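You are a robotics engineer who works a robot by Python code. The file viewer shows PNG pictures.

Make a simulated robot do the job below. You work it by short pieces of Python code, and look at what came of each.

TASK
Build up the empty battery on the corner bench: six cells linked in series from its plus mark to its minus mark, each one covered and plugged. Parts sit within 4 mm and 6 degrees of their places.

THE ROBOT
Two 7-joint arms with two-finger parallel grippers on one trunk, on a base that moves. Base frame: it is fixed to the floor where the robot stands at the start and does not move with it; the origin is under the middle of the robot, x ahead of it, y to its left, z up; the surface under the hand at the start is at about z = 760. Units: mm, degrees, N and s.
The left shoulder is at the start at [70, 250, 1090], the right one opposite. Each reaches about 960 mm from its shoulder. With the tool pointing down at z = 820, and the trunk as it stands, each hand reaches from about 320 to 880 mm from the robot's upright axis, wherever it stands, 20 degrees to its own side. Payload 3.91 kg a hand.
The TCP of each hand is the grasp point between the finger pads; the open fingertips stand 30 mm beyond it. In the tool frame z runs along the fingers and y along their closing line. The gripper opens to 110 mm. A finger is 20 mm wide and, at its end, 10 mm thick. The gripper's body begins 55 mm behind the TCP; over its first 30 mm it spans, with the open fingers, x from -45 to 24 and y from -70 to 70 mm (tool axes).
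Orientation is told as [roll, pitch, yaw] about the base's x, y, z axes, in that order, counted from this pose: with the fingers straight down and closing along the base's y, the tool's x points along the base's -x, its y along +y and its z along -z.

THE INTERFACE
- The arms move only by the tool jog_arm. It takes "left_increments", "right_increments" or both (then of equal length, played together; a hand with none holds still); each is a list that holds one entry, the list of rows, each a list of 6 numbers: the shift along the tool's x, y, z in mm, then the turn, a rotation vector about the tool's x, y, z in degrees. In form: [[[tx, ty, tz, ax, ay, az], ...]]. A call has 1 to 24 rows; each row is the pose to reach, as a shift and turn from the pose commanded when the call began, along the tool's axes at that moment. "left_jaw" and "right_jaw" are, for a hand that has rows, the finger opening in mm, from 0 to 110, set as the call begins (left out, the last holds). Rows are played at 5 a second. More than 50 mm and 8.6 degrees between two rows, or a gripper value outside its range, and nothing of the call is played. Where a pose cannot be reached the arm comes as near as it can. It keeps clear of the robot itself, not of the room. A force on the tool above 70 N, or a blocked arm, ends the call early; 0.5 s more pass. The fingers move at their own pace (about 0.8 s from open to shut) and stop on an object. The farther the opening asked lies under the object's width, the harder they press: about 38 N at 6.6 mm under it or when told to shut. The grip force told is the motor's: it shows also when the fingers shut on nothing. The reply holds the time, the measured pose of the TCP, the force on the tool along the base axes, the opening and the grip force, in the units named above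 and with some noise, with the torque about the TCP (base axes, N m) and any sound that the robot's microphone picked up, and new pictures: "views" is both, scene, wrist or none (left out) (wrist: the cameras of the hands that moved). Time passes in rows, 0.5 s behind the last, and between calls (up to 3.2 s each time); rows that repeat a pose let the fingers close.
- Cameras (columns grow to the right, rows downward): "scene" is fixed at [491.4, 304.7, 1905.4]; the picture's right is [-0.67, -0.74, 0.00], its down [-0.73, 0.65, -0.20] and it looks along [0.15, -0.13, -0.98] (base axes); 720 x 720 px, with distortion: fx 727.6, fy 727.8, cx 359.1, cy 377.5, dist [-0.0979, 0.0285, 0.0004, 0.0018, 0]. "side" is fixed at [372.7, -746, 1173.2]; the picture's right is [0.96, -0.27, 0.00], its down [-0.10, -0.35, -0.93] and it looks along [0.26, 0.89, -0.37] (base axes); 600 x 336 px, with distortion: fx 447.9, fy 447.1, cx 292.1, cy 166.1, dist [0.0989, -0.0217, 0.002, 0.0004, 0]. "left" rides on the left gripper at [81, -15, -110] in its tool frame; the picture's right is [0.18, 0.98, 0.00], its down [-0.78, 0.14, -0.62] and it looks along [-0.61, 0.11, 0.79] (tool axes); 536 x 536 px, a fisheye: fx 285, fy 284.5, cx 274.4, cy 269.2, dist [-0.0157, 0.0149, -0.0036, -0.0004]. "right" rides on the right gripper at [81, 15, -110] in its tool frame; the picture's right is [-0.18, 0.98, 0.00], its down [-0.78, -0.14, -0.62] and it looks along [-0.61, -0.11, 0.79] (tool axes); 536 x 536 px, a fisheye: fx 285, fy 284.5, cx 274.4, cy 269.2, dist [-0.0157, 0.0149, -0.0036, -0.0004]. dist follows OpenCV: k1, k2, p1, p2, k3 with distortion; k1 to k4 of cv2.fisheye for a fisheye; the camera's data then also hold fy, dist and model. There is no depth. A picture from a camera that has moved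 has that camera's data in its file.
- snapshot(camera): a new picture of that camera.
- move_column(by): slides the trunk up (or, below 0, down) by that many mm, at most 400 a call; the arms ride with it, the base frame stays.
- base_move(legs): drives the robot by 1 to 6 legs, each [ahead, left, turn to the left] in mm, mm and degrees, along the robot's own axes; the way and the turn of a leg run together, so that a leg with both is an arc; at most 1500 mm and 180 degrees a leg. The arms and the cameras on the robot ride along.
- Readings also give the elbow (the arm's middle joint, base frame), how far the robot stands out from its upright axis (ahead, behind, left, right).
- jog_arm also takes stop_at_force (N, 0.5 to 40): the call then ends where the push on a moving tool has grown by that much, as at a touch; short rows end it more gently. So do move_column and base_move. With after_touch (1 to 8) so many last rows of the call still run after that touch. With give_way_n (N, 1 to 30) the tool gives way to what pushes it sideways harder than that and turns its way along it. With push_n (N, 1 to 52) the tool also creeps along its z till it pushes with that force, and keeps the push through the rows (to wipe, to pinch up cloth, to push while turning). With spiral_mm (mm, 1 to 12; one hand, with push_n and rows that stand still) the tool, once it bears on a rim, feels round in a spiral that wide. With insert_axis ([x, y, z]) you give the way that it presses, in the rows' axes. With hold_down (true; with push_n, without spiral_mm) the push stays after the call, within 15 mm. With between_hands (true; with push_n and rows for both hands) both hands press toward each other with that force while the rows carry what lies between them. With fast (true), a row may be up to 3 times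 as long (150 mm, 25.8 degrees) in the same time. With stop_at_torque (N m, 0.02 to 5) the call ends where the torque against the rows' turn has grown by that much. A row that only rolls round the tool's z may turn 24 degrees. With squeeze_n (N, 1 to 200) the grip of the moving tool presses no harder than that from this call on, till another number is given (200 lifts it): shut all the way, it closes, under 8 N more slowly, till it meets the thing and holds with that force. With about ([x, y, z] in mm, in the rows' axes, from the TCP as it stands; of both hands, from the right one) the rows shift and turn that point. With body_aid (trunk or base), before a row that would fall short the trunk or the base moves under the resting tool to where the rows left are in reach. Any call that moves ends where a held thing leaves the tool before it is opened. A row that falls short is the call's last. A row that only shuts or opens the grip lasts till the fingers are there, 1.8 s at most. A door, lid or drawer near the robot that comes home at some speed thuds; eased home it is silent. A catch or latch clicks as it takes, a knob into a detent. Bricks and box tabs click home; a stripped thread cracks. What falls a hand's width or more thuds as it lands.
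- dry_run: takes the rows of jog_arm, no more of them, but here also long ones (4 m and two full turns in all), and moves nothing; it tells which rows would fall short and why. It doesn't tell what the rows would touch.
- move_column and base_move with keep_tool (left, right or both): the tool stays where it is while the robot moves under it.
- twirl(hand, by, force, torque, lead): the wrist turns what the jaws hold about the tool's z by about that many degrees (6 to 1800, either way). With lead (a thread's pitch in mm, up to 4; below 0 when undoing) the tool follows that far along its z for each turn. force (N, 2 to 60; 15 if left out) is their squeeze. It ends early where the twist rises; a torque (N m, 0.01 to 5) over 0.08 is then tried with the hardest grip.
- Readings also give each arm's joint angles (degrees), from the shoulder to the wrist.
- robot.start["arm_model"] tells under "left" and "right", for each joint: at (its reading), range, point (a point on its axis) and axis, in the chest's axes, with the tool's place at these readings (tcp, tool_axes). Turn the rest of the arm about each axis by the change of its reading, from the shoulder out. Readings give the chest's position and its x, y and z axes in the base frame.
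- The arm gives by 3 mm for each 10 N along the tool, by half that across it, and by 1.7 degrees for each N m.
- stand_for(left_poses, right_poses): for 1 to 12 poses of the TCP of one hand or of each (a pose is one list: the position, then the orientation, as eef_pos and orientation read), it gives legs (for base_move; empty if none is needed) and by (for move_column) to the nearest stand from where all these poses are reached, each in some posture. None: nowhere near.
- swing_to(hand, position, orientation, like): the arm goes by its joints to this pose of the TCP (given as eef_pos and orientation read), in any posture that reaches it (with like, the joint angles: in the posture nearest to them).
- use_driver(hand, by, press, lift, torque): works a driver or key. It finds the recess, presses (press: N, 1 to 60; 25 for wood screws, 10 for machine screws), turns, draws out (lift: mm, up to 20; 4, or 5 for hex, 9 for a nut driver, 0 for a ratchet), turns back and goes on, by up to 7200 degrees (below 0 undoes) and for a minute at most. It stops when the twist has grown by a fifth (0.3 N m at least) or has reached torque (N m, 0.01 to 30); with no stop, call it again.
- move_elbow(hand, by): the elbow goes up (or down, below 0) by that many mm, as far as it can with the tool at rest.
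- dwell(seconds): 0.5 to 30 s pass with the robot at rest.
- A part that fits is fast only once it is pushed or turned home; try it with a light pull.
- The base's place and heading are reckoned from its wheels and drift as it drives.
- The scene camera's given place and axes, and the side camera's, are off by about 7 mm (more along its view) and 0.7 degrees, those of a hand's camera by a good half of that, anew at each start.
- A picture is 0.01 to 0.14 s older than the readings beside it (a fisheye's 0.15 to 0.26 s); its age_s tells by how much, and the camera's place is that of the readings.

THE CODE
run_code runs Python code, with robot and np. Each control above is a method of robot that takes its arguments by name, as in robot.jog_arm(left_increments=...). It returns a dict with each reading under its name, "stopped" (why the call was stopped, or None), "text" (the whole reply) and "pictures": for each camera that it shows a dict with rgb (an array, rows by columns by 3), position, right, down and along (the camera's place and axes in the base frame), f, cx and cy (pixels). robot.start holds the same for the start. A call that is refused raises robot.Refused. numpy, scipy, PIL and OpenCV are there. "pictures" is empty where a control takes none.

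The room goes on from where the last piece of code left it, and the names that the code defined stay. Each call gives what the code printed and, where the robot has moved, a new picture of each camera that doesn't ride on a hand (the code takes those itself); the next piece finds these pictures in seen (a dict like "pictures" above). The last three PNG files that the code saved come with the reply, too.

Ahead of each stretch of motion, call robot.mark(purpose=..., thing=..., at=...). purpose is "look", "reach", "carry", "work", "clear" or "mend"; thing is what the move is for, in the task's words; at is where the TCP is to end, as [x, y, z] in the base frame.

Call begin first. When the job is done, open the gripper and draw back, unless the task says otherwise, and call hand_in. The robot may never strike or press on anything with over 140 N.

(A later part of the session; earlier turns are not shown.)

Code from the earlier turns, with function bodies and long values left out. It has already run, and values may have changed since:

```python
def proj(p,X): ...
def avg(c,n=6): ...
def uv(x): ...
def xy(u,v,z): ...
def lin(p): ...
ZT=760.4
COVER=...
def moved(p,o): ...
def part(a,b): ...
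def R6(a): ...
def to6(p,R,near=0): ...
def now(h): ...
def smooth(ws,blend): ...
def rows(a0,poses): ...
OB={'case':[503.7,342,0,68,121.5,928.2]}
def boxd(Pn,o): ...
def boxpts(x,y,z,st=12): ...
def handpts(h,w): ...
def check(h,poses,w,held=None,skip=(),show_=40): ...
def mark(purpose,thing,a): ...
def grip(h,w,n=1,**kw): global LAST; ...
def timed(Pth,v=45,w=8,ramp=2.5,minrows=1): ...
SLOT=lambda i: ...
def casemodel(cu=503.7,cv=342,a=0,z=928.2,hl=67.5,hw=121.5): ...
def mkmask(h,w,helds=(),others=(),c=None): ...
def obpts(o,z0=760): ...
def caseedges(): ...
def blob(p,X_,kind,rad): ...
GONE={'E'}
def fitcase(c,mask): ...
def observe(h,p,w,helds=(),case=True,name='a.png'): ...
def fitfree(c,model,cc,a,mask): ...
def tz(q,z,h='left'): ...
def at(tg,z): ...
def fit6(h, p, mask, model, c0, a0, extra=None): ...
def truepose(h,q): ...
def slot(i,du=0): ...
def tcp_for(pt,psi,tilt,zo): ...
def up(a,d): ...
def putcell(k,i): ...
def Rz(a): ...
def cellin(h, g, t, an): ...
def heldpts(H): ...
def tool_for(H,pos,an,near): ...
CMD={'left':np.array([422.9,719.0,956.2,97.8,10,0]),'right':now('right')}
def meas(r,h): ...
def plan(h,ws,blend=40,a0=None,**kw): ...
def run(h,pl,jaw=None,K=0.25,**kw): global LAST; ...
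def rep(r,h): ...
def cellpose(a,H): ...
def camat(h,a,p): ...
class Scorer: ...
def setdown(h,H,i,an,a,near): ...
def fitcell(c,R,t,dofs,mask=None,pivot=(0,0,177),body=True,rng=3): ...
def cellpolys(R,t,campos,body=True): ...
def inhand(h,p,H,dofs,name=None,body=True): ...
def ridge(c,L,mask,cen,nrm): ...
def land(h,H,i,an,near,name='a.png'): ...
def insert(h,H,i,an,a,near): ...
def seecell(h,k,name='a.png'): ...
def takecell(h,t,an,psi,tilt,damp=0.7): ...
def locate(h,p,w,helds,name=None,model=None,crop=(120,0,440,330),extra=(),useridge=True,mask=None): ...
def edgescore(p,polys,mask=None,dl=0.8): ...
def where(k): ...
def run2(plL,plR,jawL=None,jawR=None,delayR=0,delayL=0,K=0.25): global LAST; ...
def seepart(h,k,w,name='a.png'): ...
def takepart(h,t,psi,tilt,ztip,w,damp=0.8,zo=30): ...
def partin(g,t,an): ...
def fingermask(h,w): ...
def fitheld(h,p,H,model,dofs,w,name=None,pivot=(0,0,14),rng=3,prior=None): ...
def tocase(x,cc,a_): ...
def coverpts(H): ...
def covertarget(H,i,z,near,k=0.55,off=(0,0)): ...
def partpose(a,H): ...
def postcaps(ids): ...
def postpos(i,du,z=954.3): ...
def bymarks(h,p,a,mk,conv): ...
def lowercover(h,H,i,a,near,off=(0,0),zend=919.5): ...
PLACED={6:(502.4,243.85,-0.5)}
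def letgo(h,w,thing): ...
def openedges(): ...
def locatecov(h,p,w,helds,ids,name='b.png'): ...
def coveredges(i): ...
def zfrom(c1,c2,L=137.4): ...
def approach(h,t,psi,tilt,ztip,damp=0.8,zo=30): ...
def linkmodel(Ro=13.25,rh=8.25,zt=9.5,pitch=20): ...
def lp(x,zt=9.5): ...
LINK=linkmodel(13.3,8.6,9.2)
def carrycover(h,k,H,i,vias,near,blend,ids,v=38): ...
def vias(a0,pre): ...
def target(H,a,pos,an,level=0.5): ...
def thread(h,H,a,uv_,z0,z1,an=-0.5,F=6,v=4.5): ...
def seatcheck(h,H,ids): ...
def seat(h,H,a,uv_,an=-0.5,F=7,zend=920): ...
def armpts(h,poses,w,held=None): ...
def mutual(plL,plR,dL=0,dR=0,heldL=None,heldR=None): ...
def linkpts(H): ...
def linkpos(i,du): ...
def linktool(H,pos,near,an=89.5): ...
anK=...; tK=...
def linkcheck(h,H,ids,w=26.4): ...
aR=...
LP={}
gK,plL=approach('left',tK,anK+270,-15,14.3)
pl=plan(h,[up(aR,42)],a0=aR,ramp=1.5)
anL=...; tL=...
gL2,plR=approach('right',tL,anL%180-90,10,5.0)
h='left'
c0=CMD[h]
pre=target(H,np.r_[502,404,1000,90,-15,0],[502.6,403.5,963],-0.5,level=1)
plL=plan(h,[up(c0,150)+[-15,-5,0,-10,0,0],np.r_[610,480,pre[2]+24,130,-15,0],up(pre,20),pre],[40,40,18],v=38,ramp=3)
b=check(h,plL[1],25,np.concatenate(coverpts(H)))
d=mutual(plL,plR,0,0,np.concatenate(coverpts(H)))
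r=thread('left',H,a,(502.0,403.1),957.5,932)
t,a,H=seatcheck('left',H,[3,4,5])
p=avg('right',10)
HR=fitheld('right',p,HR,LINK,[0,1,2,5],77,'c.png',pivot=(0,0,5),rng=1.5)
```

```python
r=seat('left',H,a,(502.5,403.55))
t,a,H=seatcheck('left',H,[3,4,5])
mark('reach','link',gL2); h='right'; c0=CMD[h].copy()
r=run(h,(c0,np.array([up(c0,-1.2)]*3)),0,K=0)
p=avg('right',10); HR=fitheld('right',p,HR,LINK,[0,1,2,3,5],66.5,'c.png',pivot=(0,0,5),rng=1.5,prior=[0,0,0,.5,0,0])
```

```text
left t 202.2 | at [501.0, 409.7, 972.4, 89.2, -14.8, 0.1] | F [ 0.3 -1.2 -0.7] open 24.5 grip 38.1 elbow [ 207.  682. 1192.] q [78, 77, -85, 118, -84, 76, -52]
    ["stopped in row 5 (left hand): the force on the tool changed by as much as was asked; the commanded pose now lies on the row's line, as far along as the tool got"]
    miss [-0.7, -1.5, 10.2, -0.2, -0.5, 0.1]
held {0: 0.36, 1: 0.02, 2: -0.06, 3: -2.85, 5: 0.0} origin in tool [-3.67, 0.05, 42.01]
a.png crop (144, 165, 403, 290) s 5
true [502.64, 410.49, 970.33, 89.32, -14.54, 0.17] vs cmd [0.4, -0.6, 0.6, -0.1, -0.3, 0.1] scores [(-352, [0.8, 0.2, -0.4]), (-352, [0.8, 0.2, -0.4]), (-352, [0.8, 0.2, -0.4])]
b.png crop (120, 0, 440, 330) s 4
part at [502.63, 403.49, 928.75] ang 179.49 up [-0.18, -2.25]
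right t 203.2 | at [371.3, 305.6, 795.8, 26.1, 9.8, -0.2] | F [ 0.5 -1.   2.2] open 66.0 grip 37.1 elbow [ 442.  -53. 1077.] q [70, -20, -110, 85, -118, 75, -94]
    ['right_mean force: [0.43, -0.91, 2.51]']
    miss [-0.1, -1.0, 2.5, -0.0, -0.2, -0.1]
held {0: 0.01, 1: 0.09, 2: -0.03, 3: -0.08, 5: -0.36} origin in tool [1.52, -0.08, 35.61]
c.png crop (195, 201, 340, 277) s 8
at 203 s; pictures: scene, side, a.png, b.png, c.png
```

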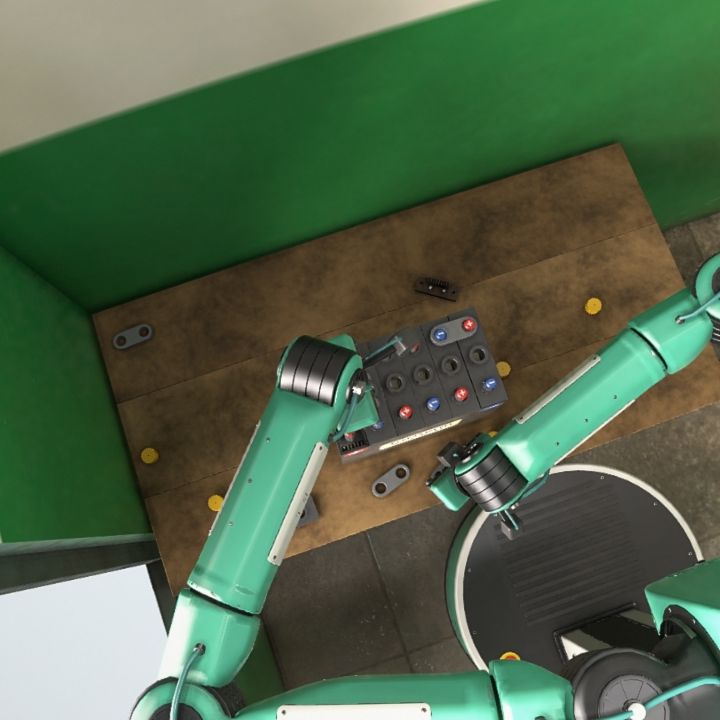

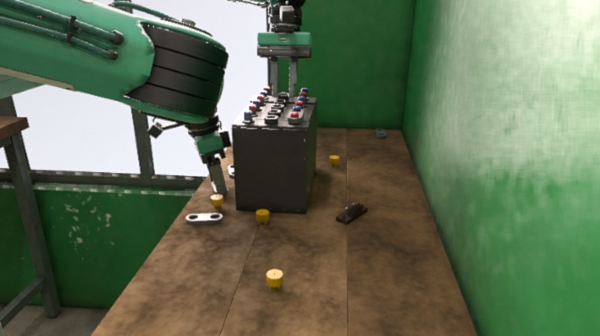

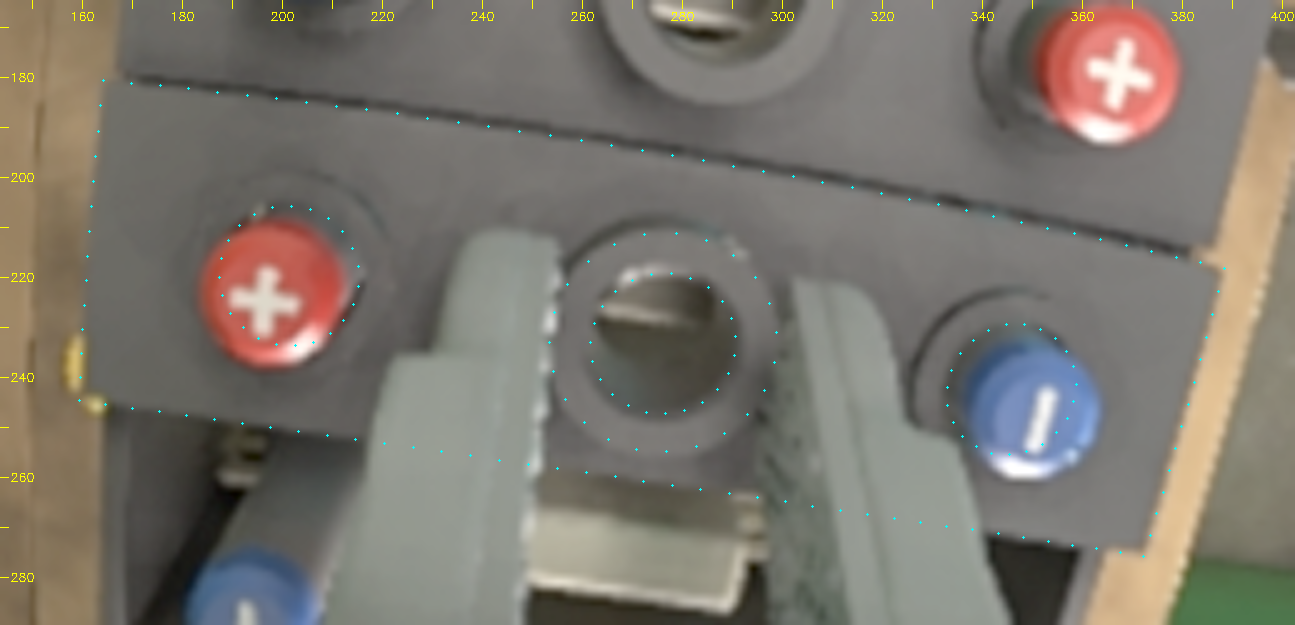

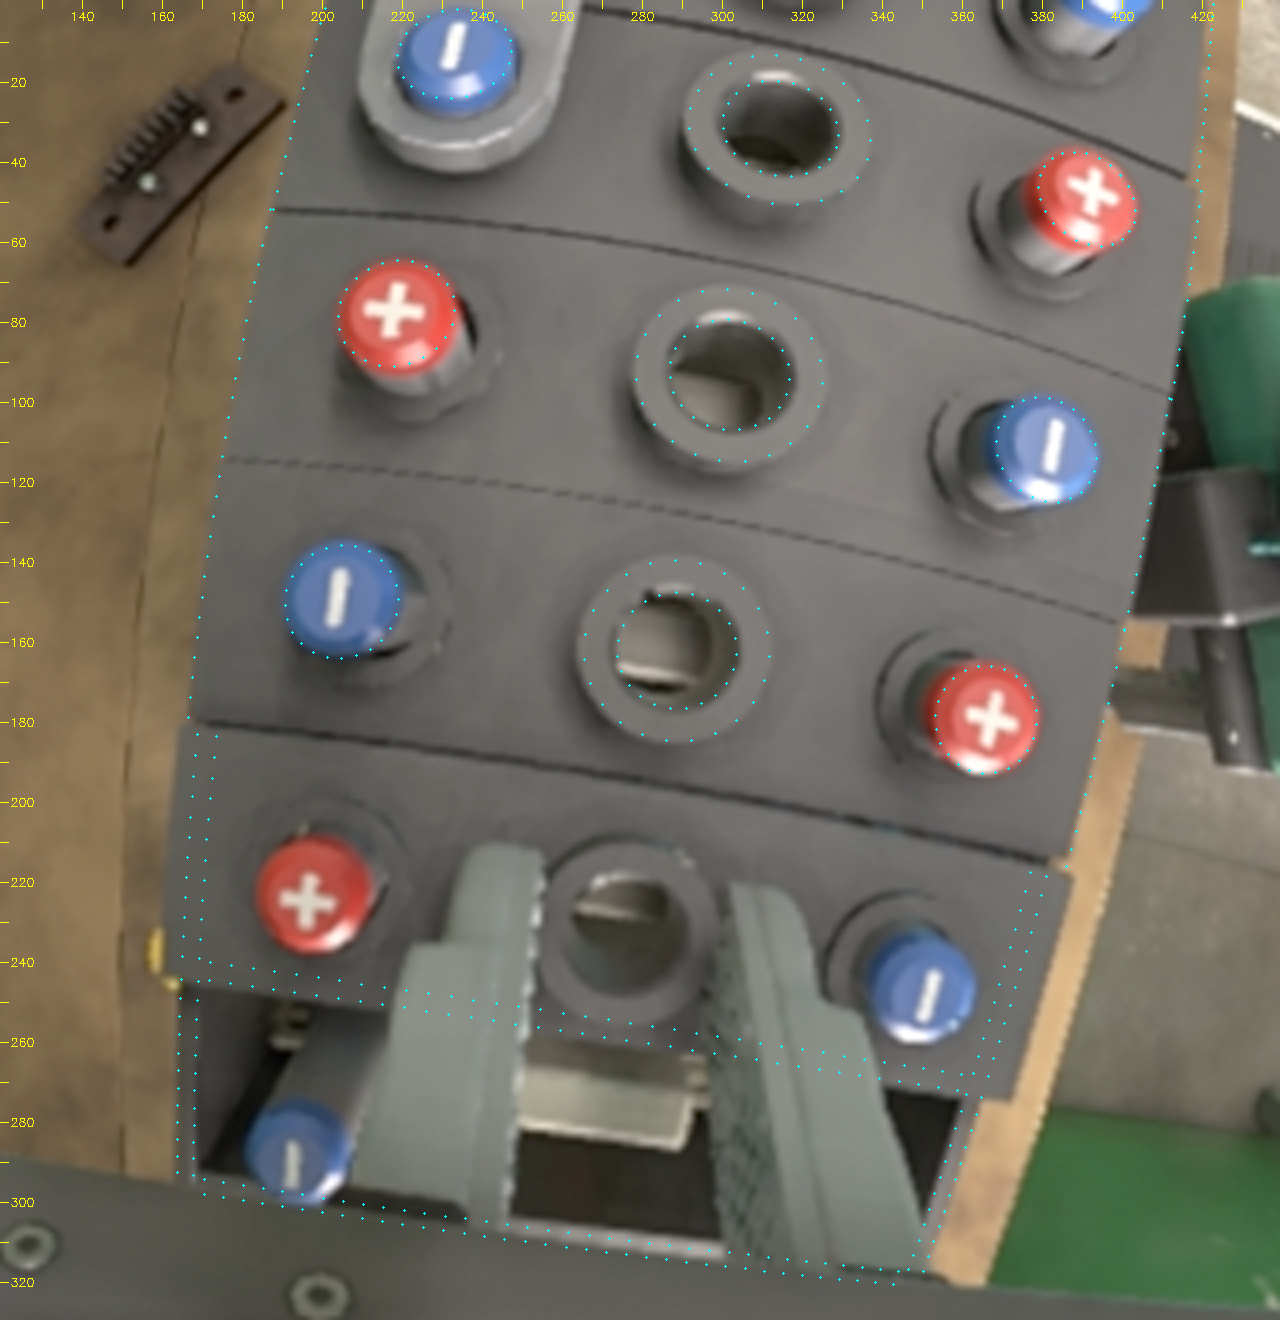

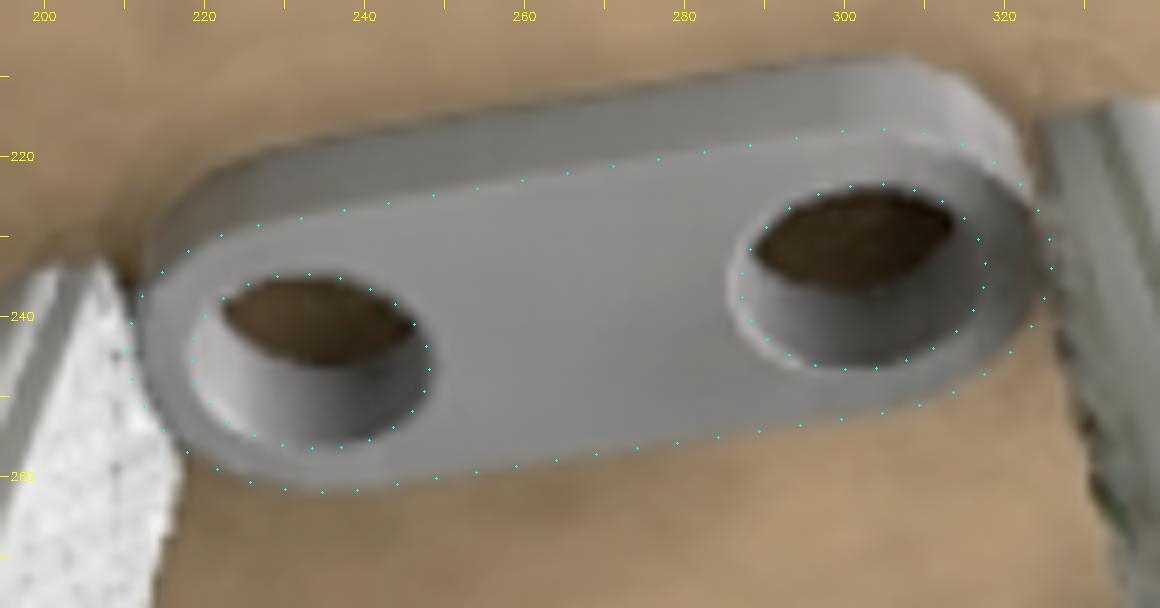

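```python
def rock(h,H,a,steps,F=10):
    pn=H[1]+H[0]@np.array([0,0,15.]); N0=a[:3]+uv(R6(a)@pn); P_=[]
    for du,dv,dz,dt in steps:
        b=a+[0,0,0,0,dt,0]; b[:3]=N0+[du,dv,dz]-uv(R6(b)@pn); P_.append(b)
    CMD[h]=a.copy(); r=run(h,(a.copy(),np.array(P_)),K=0,stop_at_force=F); CMD[h][2]=meas(r,h)[2]-2; return r
mark('mend','cover',up(a,-5))
r=rock('left',H,a,[(0,0,-1,4),(0,-1,-1,4),(0,-1.8,-1,4),(0,-1.4,-2.5,2.2),(0,-.8,-4.3,0),(0,-.3,-6.2,-2.2),(0,-.2,-8,-2.2)])
t,a,H=seatcheck('left',H,[3,4,5])
```

```text
left t 204.8 | at [502.3, 412.4, 966.5, 89.4, -16.6, 0.2] | F [0.2 0.4 5. ] open 24.5 grip 38.0 elbow [ 203.  684. 1190.] q [76, 78, -84, 117, -83, 74, -53]
    miss [-0.7, -0.1, 3.9, 0.0, 0.2, -0.0]
held {0: -0.18, 1: -0.28, 2: 0.02, 3: -0.27, 5: -0.01} origin in tool [-4.0, -0.13, 41.89]
a.png crop (144, 166, 402, 291) s 5
true [502.05, 411.55, 964.8, 89.45, -16.51, 0.18] vs cmd [-0.6, 0.3, 0.9, 0.1, 0.2, 0.0] scores [(-354, [-0.2, 0.3, -0.1]), (-354, [-0.2, 0.3, -0.1]), (-354, [-0.2, 0.3, -0.1])]
b.png crop (120, 0, 440, 330) s 4
part at [502.23, 403.48, 923.5] ang 179.62 up [-0.17, -0.55]
at 205 s; pictures: scene, side, a.png, b.png
```

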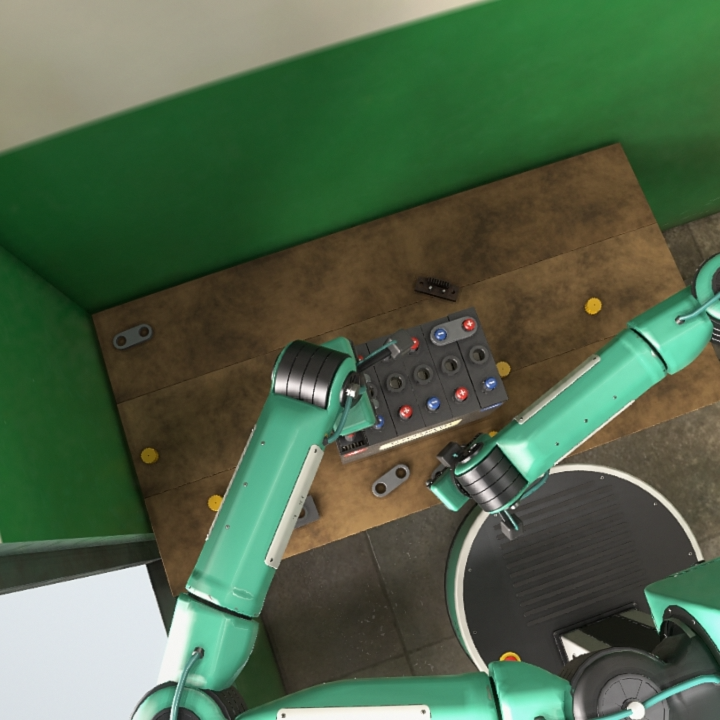

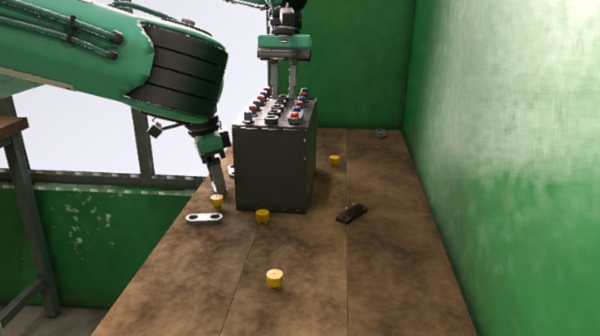

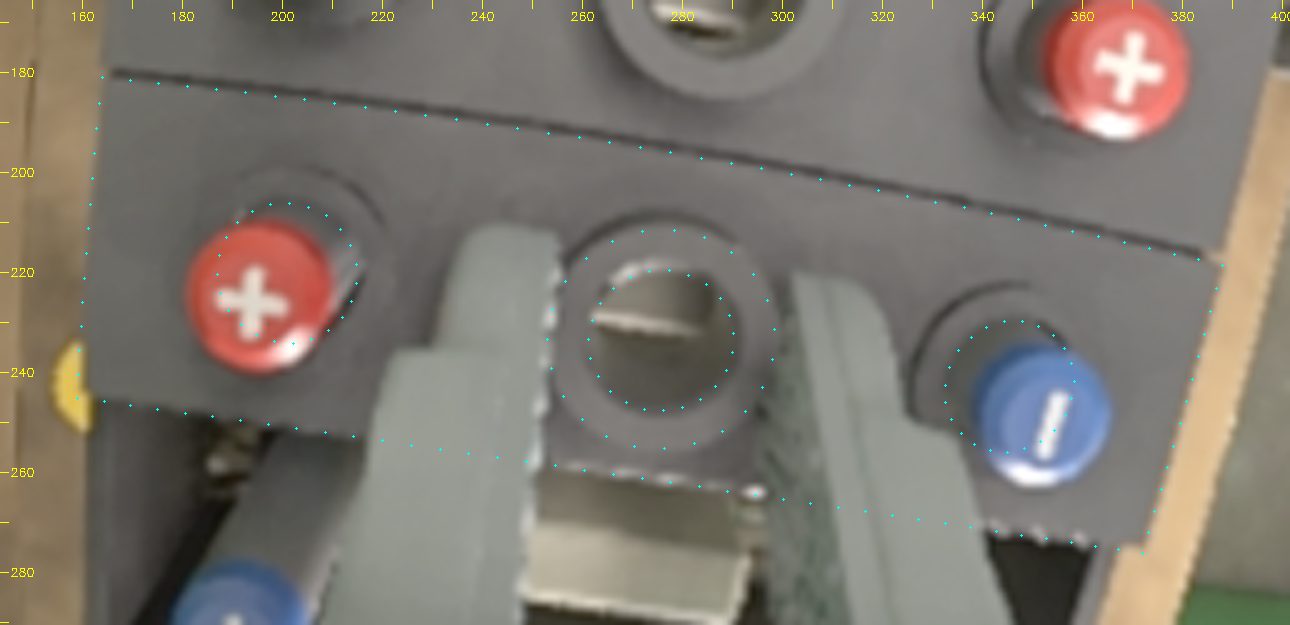

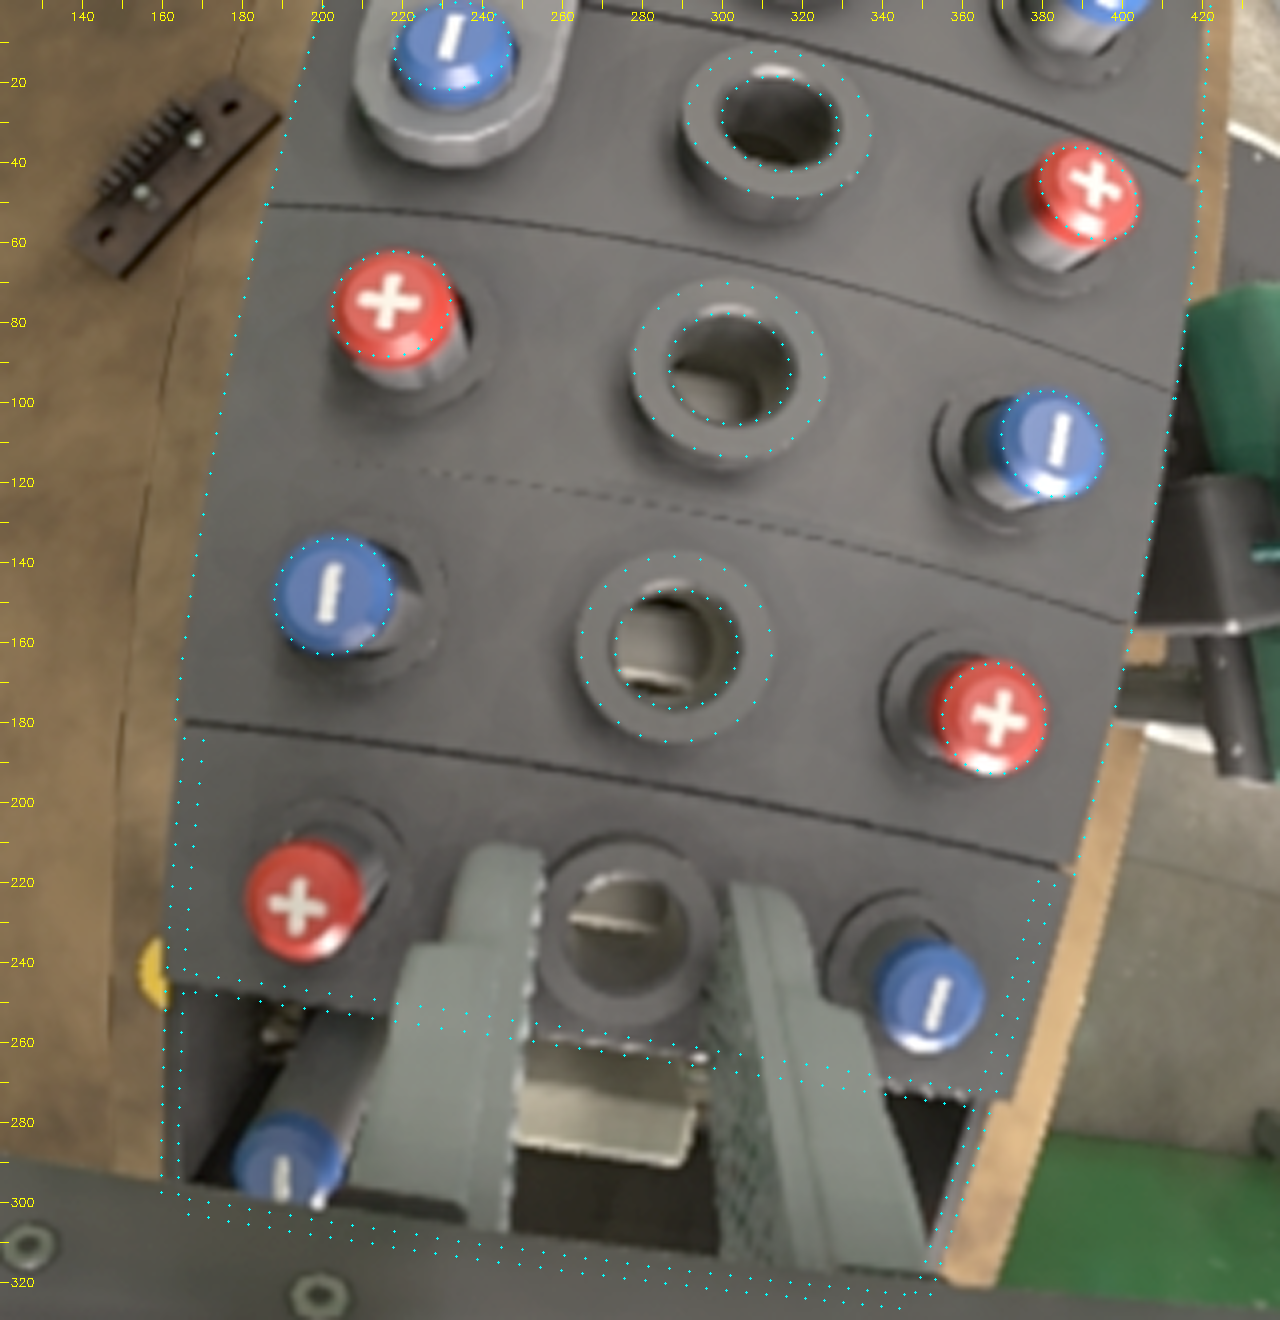

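```python
PLACED[2]=(502.3,403.5,-0.4); PLACED[3]=(502.2,363.2,-0.6); PLACED[4]=(501.9,323.7,-0.5); PLACED[5]=(501.2,284.2,-0.5)
h='left'; CMD[h]=up(a,-1.5); m,an=where('K6')
for ps_ in(an+90,an+270):
    gK=tcp_for([m[0],m[1],ZT+12.5],ps_,0,30)
    pl=plan(h,[up(a,45)+[0,6,0,0,2,0],np.r_[440,530,1008,(90+ps_)/2,-6,0],up(gK,120)+[0,0,0,(90-ps_)*.06,0,0],up(gK,35)],[25,40,50],a0=a)
    print(ps_); check(h,pl[1],37,skip=('Fp',),show_=60)
preR=target(HR,np.r_[459,304,1000,0,10,0],[*linkpos(4,-43),962],89.5,level=1); c0=CMD['right']; print(preR)
plR=plan('right',[up(c0,175)+[-3,0,0,-15,0,0],np.r_[405,304,1020,3,10,0],up(preR,18),preR],[30,25,16],v=38,ramp=3); check('right',plR[1],66,linkpts(HR)[0])
```

```text
2.9911508364589423
left 16 rows; ik err 0.0 q end [  67.   96. -100.  115. -102.   60. -155.] j6 max 89 j7 -155..-53 elbow [  79.  698. 1215.]
  near: {'elbow/left': 12, 'fing/case': 14, 'fing/Dp': 18, 'fing/Ep': 23, 'fore/left': 40, 'fing/table': 48}
182.99115083645893
left 17 rows; ik err 0.0 q end [  68.   96. -100.  115. -102.   60.   25.] j6 max 81 j7 -53..25 elbow [  79.  698. 1215.]
  near: {'elbow/left': 12, 'fing/case': 14, 'fing/Dp': 18, 'fing/Ep': 23, 'fore/left': 40, 'fing/table': 48}
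[454.7 304.8 997.3  -0.5  10.   -0.2]
right 12 rows; ik err 0.0 q end [  84.  -18.  -89.   83. -106.   94.  -80.] j6 max 96 j7 -94..-77 elbow [ 468.  -63. 1174.]
  near: {'held/table': 3, 'fing/table': 7, 'held/Bp': 8, 'held/Cp': 8, 'fing/Cp': 12, 'fing/Bp': 13, 'fing/Ep': 15, 'fing/Ap': 15, 'held/Ep': 20, 'body/case': 20, 'held/Ap': 20, 'fing/case': 32, 'held/case': 33, 'body/Cp': 35}
at 205 s; pictures: none, as the robot has not moved
```

```python
plL=(up(a,-1.5),np.r_[a[None],pl[1]]); d=mutual(plL,plR,0,3,None,linkpts(HR)[0])
if d>40:
    GONE.add('L2'); mark('carry','link',up(preR,-26)); r=run2(plL,plR,37,None,delayR=3)
    if not r['stopped']:
        tK,anK=seepart('left','K6',37,'c.png')
        tR,aR,HR=linkcheck('right',HR,[2,3,6],66); print(linkpos(4,-43))
```

```text
between arms [104, 105, 106, 108, 114, 109, 106, 114, 112, 113, 122, 133, 145, 154, 165, 172, 174, 176, 176]
left t 208.7 | at [381.8, 593.4, 839.1, 182.9, 0.1, -0.2] | F [ 1.3 -1.2 -0.9] open 36.8 grip 0.0 elbow [  79.  695. 1221.] q [62, 96, -94, 116, -102, 60, 26]
    miss [0.3, -1.9, 0.4, -0.0, 0.2, -0.2]
right t 208.7 | at [456.5, 304.8, 1001.6, -0.5, 10.1, -0.3] | F [ 0.3  0.7 -1.8] open 66.0 grip 38.3 elbow [ 470.  -67. 1178.] q [85, -18, -89, 84, -105, 94, -79]
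    miss [1.1, -0.6, 3.4, 0.0, 0.1, -0.1]
K6 at [380.22, 594.63, 760.4] ang -86.97 free [380.78, 594.82, 761.85] map [381.4 595. ] now-cmd [0.3, -1.1, 1.1, -0.1, 0.1, -0.2]
c.png crop (160, 148, 387, 256) s 5
held {0: 0.39, 1: 0.43, 2: -0.2, 5: -0.51} origin in tool [1.13, -0.48, 35.88]
a.png crop (195, 202, 340, 277) s 8
true [455.64, 306.35, 997.41, -0.6, 10.14, -0.31] vs cmd [0.7, 1.7, -0.8, -0.1, 0.1, -0.1] scores [(-349, [0.3, 1.9, -2.0]), (-349, [0.3, 1.9, -2.0]), (-336, [0.4, 0.7, -0.7])]
b.png crop (120, 0, 440, 330) s 4
part at [460.84, 306.0, 961.89] ang -91.10 up [-0.16, -0.11]
[459.4 304.8]
at 209 s; pictures: scene, side, c.png, a.png, b.png
```

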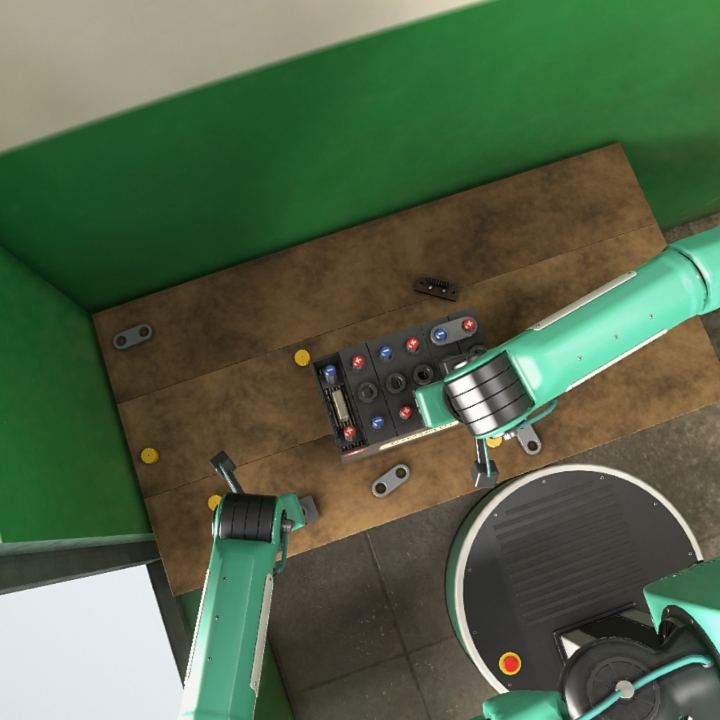

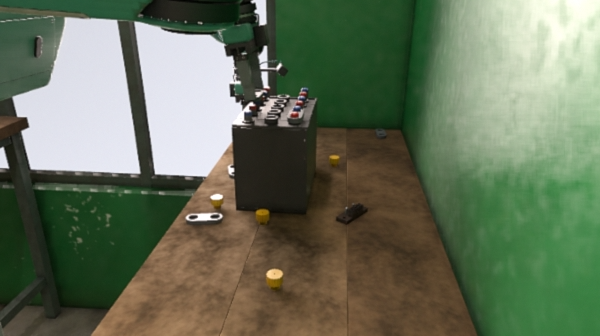

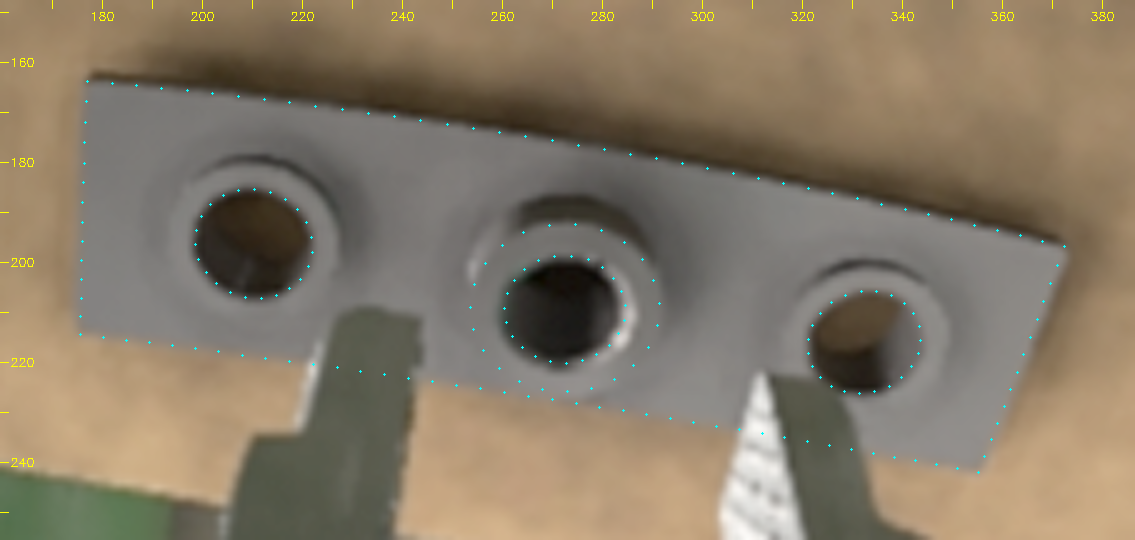

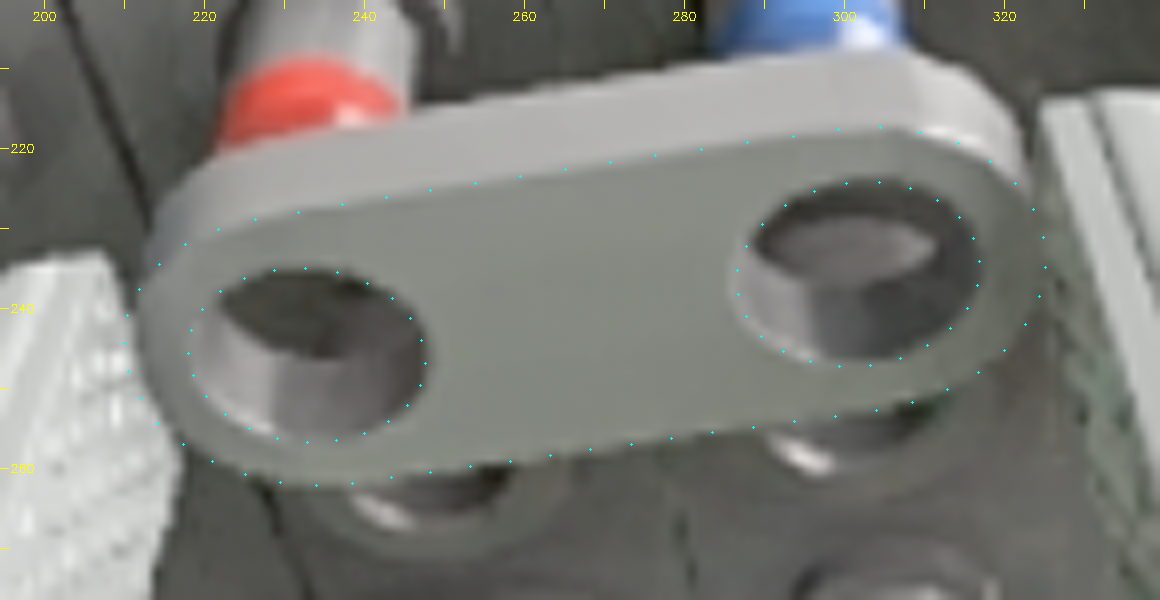

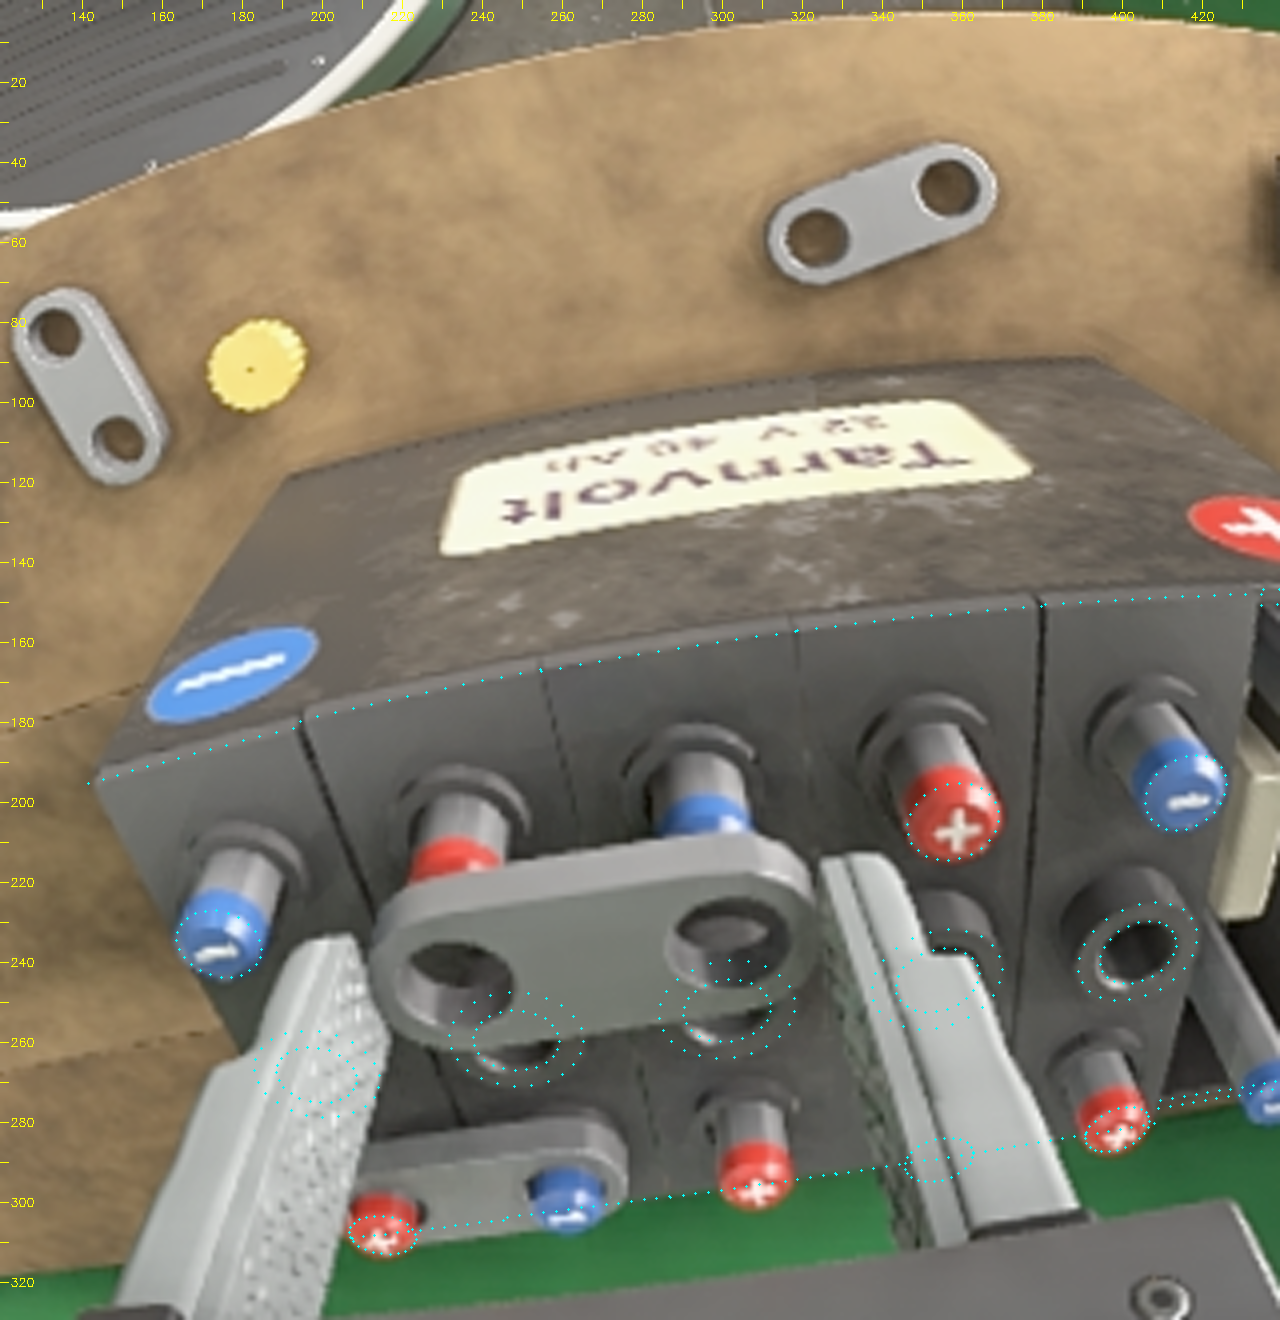

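```python
q=camat('right',aR,avg('right',4)); print([proj(q,xy(*postpos(i,-43,949)))[0].round(1) for i in(5,4)])
r=thread('right',HR,aR,linkpos(4,-43),957,932.5,an=89.5,F=7,v=4.5)
CMD['right'][2]=meas(r,'right')[2]-2
tR,aR,HR=linkcheck('right',HR,[2,3,4,5,6],66)
```

```text
[array([233.3, 221.6]), array([295.5, 211. ])]
right t 210.8 | at [451.7, 302.1, 976.3, -0.0, 10.1, -0.1] | F [0.6 0.7 0.4] open 66.0 grip 38.3 elbow [ 469.  -68. 1168.] q [83, -17, -91, 84, -106, 92, -79]
    ["stopped in row 8 (right hand): the force on the tool changed by as much as was asked; the commanded pose now lies on the row's line, as far along as the tool got"]
    miss [-2.4, -2.0, 7.4, -0.0, -0.0, 0.1]
held {0: -0.05, 1: 0.56, 2: -0.64, 5: -0.04} origin in tool [0.69, -0.44, 36.61]
a.png crop (195, 202, 340, 277) s 8
true [452.15, 303.99, 972.62, 0.03, 10.2, -0.61] vs cmd [-2.1, -1.1, -0.9, 0.0, 0.1, -0.4] scores [(-261, [-0.8, -0.1, -1.9]), (-259, [-0.5, 0.2, -2.3]), (-259, [-0.5, 0.2, -2.3])]
b.png crop (120, 0, 440, 330) s 4
part at [457.96, 303.95, 936.46] ang -90.45 up [-0.23, -0.41]
at 211 s; pictures: scene, side, a.png, b.png
```

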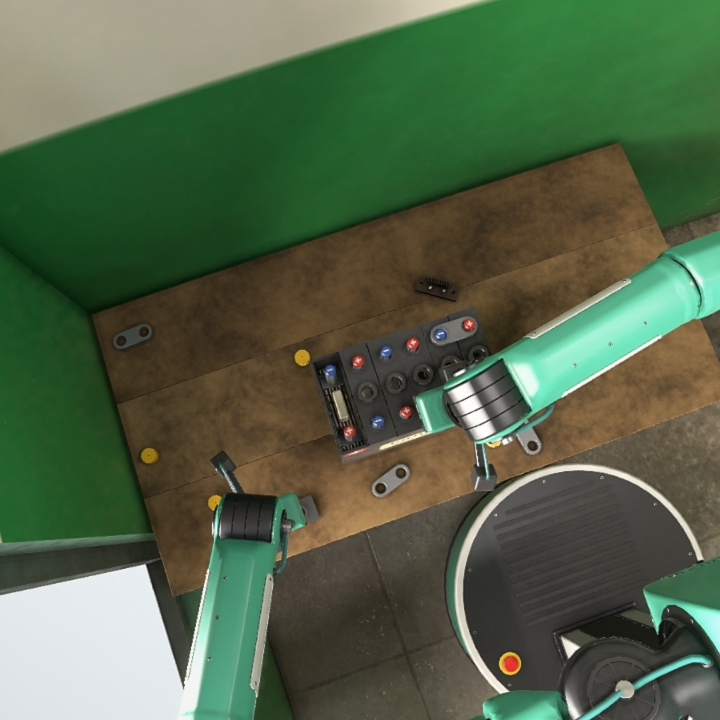

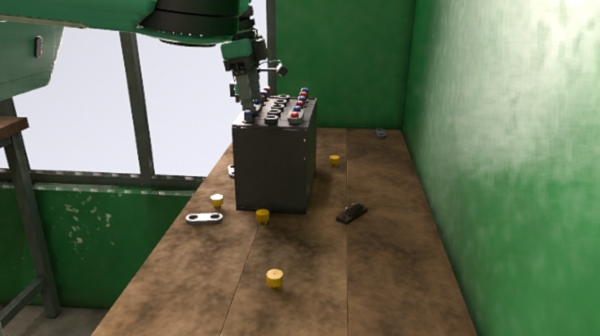

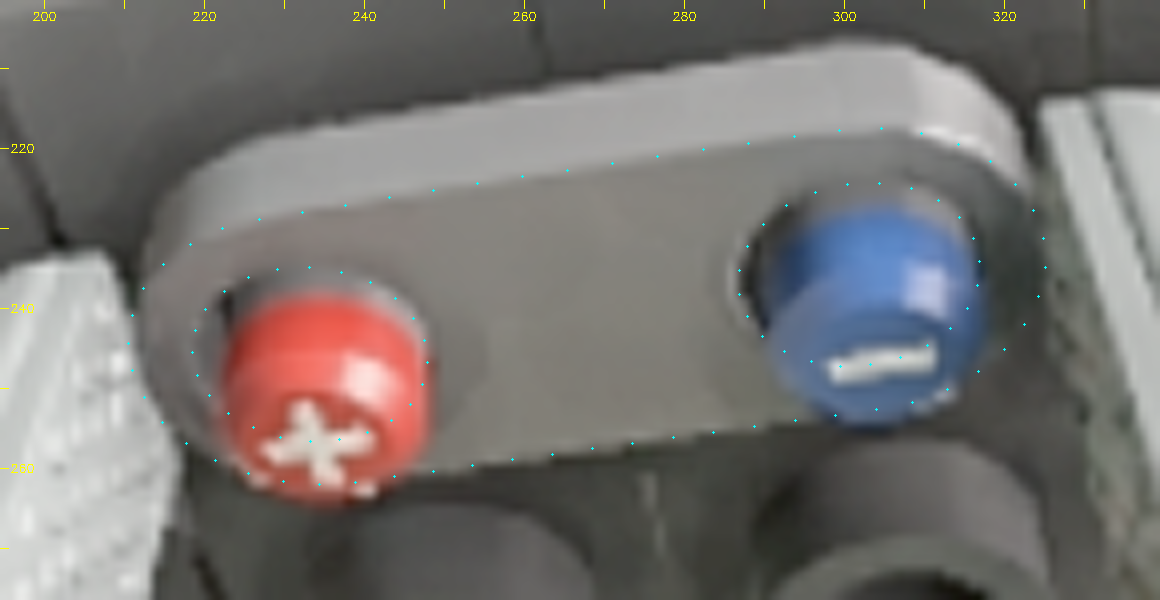

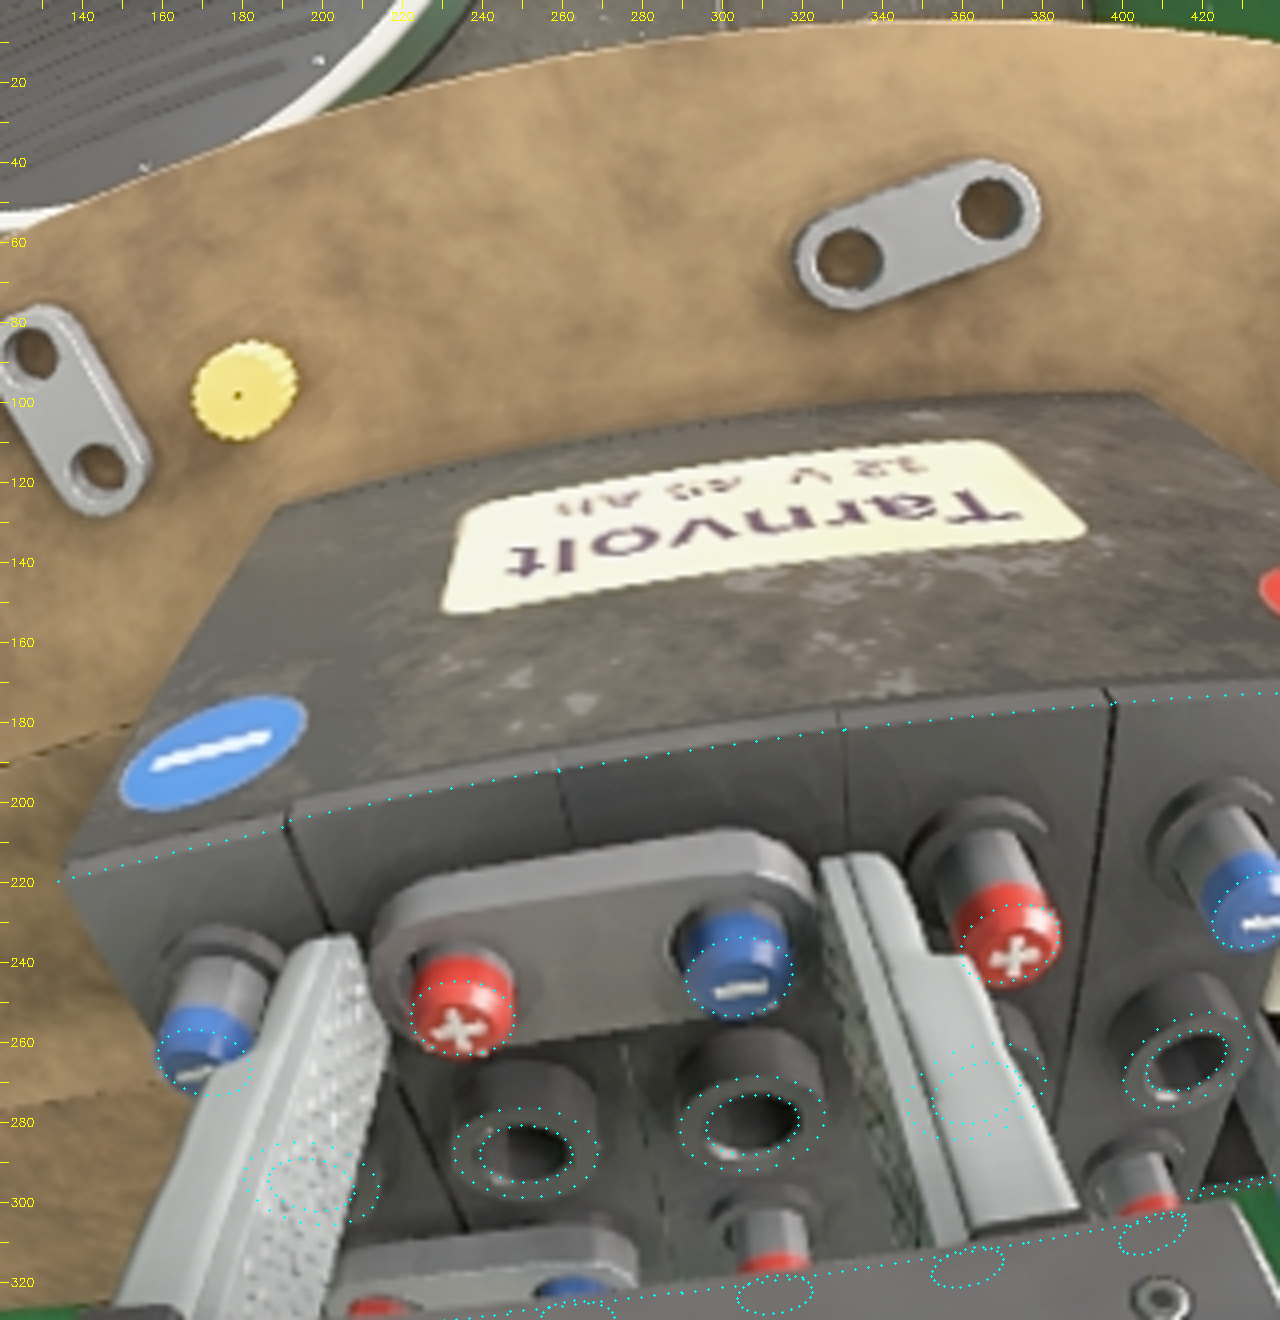

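```python
OB['lk45']=[458.5,304.2,0,13.3,33.3,945.5]
h='right'; CMD[h]=aR.copy(); m,an=LP['L1']; gL1=tcp_for([m[0],m[1],ZT+5.2],an-180,10,30); print(gL1)
gK,plL=approach('left',tK,anK+270,0,13.0); print(gK,plL[1][-1]); check('left',plL[1],37)
pl=plan(h,[up(aR,35)],a0=aR,ramp=1.5); plR=(aR.copy(),np.r_[aR[None],pl[1]])
pl2=plan(h,[np.r_[410,220,1005,6,10,0],up(gL1,130),up(gL1,35)],[40,50],a0=up(aR,35)); b=check(h,pl2[1],60)
if min(b.values())>8:
    mark('clear','link',up(aR,35)); r=run2(plL,plR,37,71.5)
    plR=plan(h,[np.r_[410,220,1005,6,10,0],up(gL1,130),up(gL1,35)],[40,50])
    if not r['stopped']:
        mark('reach','link',gL1); r=run2((CMD['left'].copy(),CMD['left'][None].copy()),plR,0,37)
        H=partin(gK,tK,anK); p=avg('left',10); H=fitheld('left',p,H,COVER,[0,1,2,3,5],25,'a.png',rng=1.5)
        tL,anL=seepart('right','L1',37,'b.png')
```

```text
[379.1 174.1 795.1   9.4  10.    0. ]
[380.2 594.6 803.4 183.    0.    0. ] [380.2 595.6 802.7 183.1   0.    0. ]
left 6 rows; ik err 0.0 q end [  60.   93.  -97.  112. -104.   55.   27.] j6 max 60 j7 26..27 elbow [  96.  699. 1207.]
  near: {'elbow/left': 12, 'fing/table': 12, 'fore/left': 40}
right 10 rows; ik err 0.0 q end [  73.   -2. -107.  108. -122.   83.  -75.] j6 max 95 j7 -79..-74 elbow [ 473. -173. 1085.]
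  near: {'fing/Ap': 22, 'fing/Bp': 23, 'fing/Cp': 24, 'body/case': 29, 'fing/lk45': 31, 'fing/Ep': 31, 'fing/case': 31, 'fing/table': 38}
left t 212.2 | at [378.6, 595.2, 804.3, 182.8, 0.2, -0.2] | F [ 0.3 -0.3  0.4] open 36.8 grip 0.1 elbow [  91.  694. 1211.] q [59, 94, -96, 113, -104, 55, 27]
    miss [-0.5, -1.0, 1.0, -0.2, 0.3, -0.1]
right t 212.2 | at [453.9, 302.4, 1009.6, -0.0, 10.0, -0.1] | F [0.3 1.1 0.2] open 71.0 grip 0.2 elbow [ 470.  -68. 1184.] q [86, -17, -88, 85, -104, 94, -79]
    miss [1.3, -1.9, 2.1, -0.0, -0.2, 0.5]
left t 214.5 | at [379.1, 595.0, 803.8, 182.8, 0.3, -0.3] | F [-0.3 -0.  -0.3] open 25.0 grip 38.0 elbow [  98.  694. 1211.] q [59, 94, -96, 113, -104, 55, 27]
    miss [0.1, -0.9, 0.4, -0.2, 0.2, -0.2]
right t 214.5 | at [378.6, 171.5, 833.3, 9.2, 9.7, 0.2] | F [ 0.1 -0.6 -0.6] open 37.0 grip 0.1 elbow [ 474. -175. 1085.] q [73, -2, -106, 108, -121, 84, -74]
    miss [-0.4, -2.0, 2.6, -0.1, -0.3, 0.2]
held {0: -0.21, 1: 0.26, 2: 1.35, 3: 0.22, 5: 0.26} origin in tool [0.31, -0.21, 41.65]
a.png crop (145, 165, 407, 285) s 4
L1 at [383.22, 173.28, 760.4] ang 189.29 free [382.85, 173.26, 761.14] map [384.8 174.1] now-cmd [-0.4, -2.1, 2.5, -0.1, -0.2, 0.2]
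b.png crop (226, 144, 307, 255) s 10
at 215 s; pictures: scene, side, a.png, b.png
```

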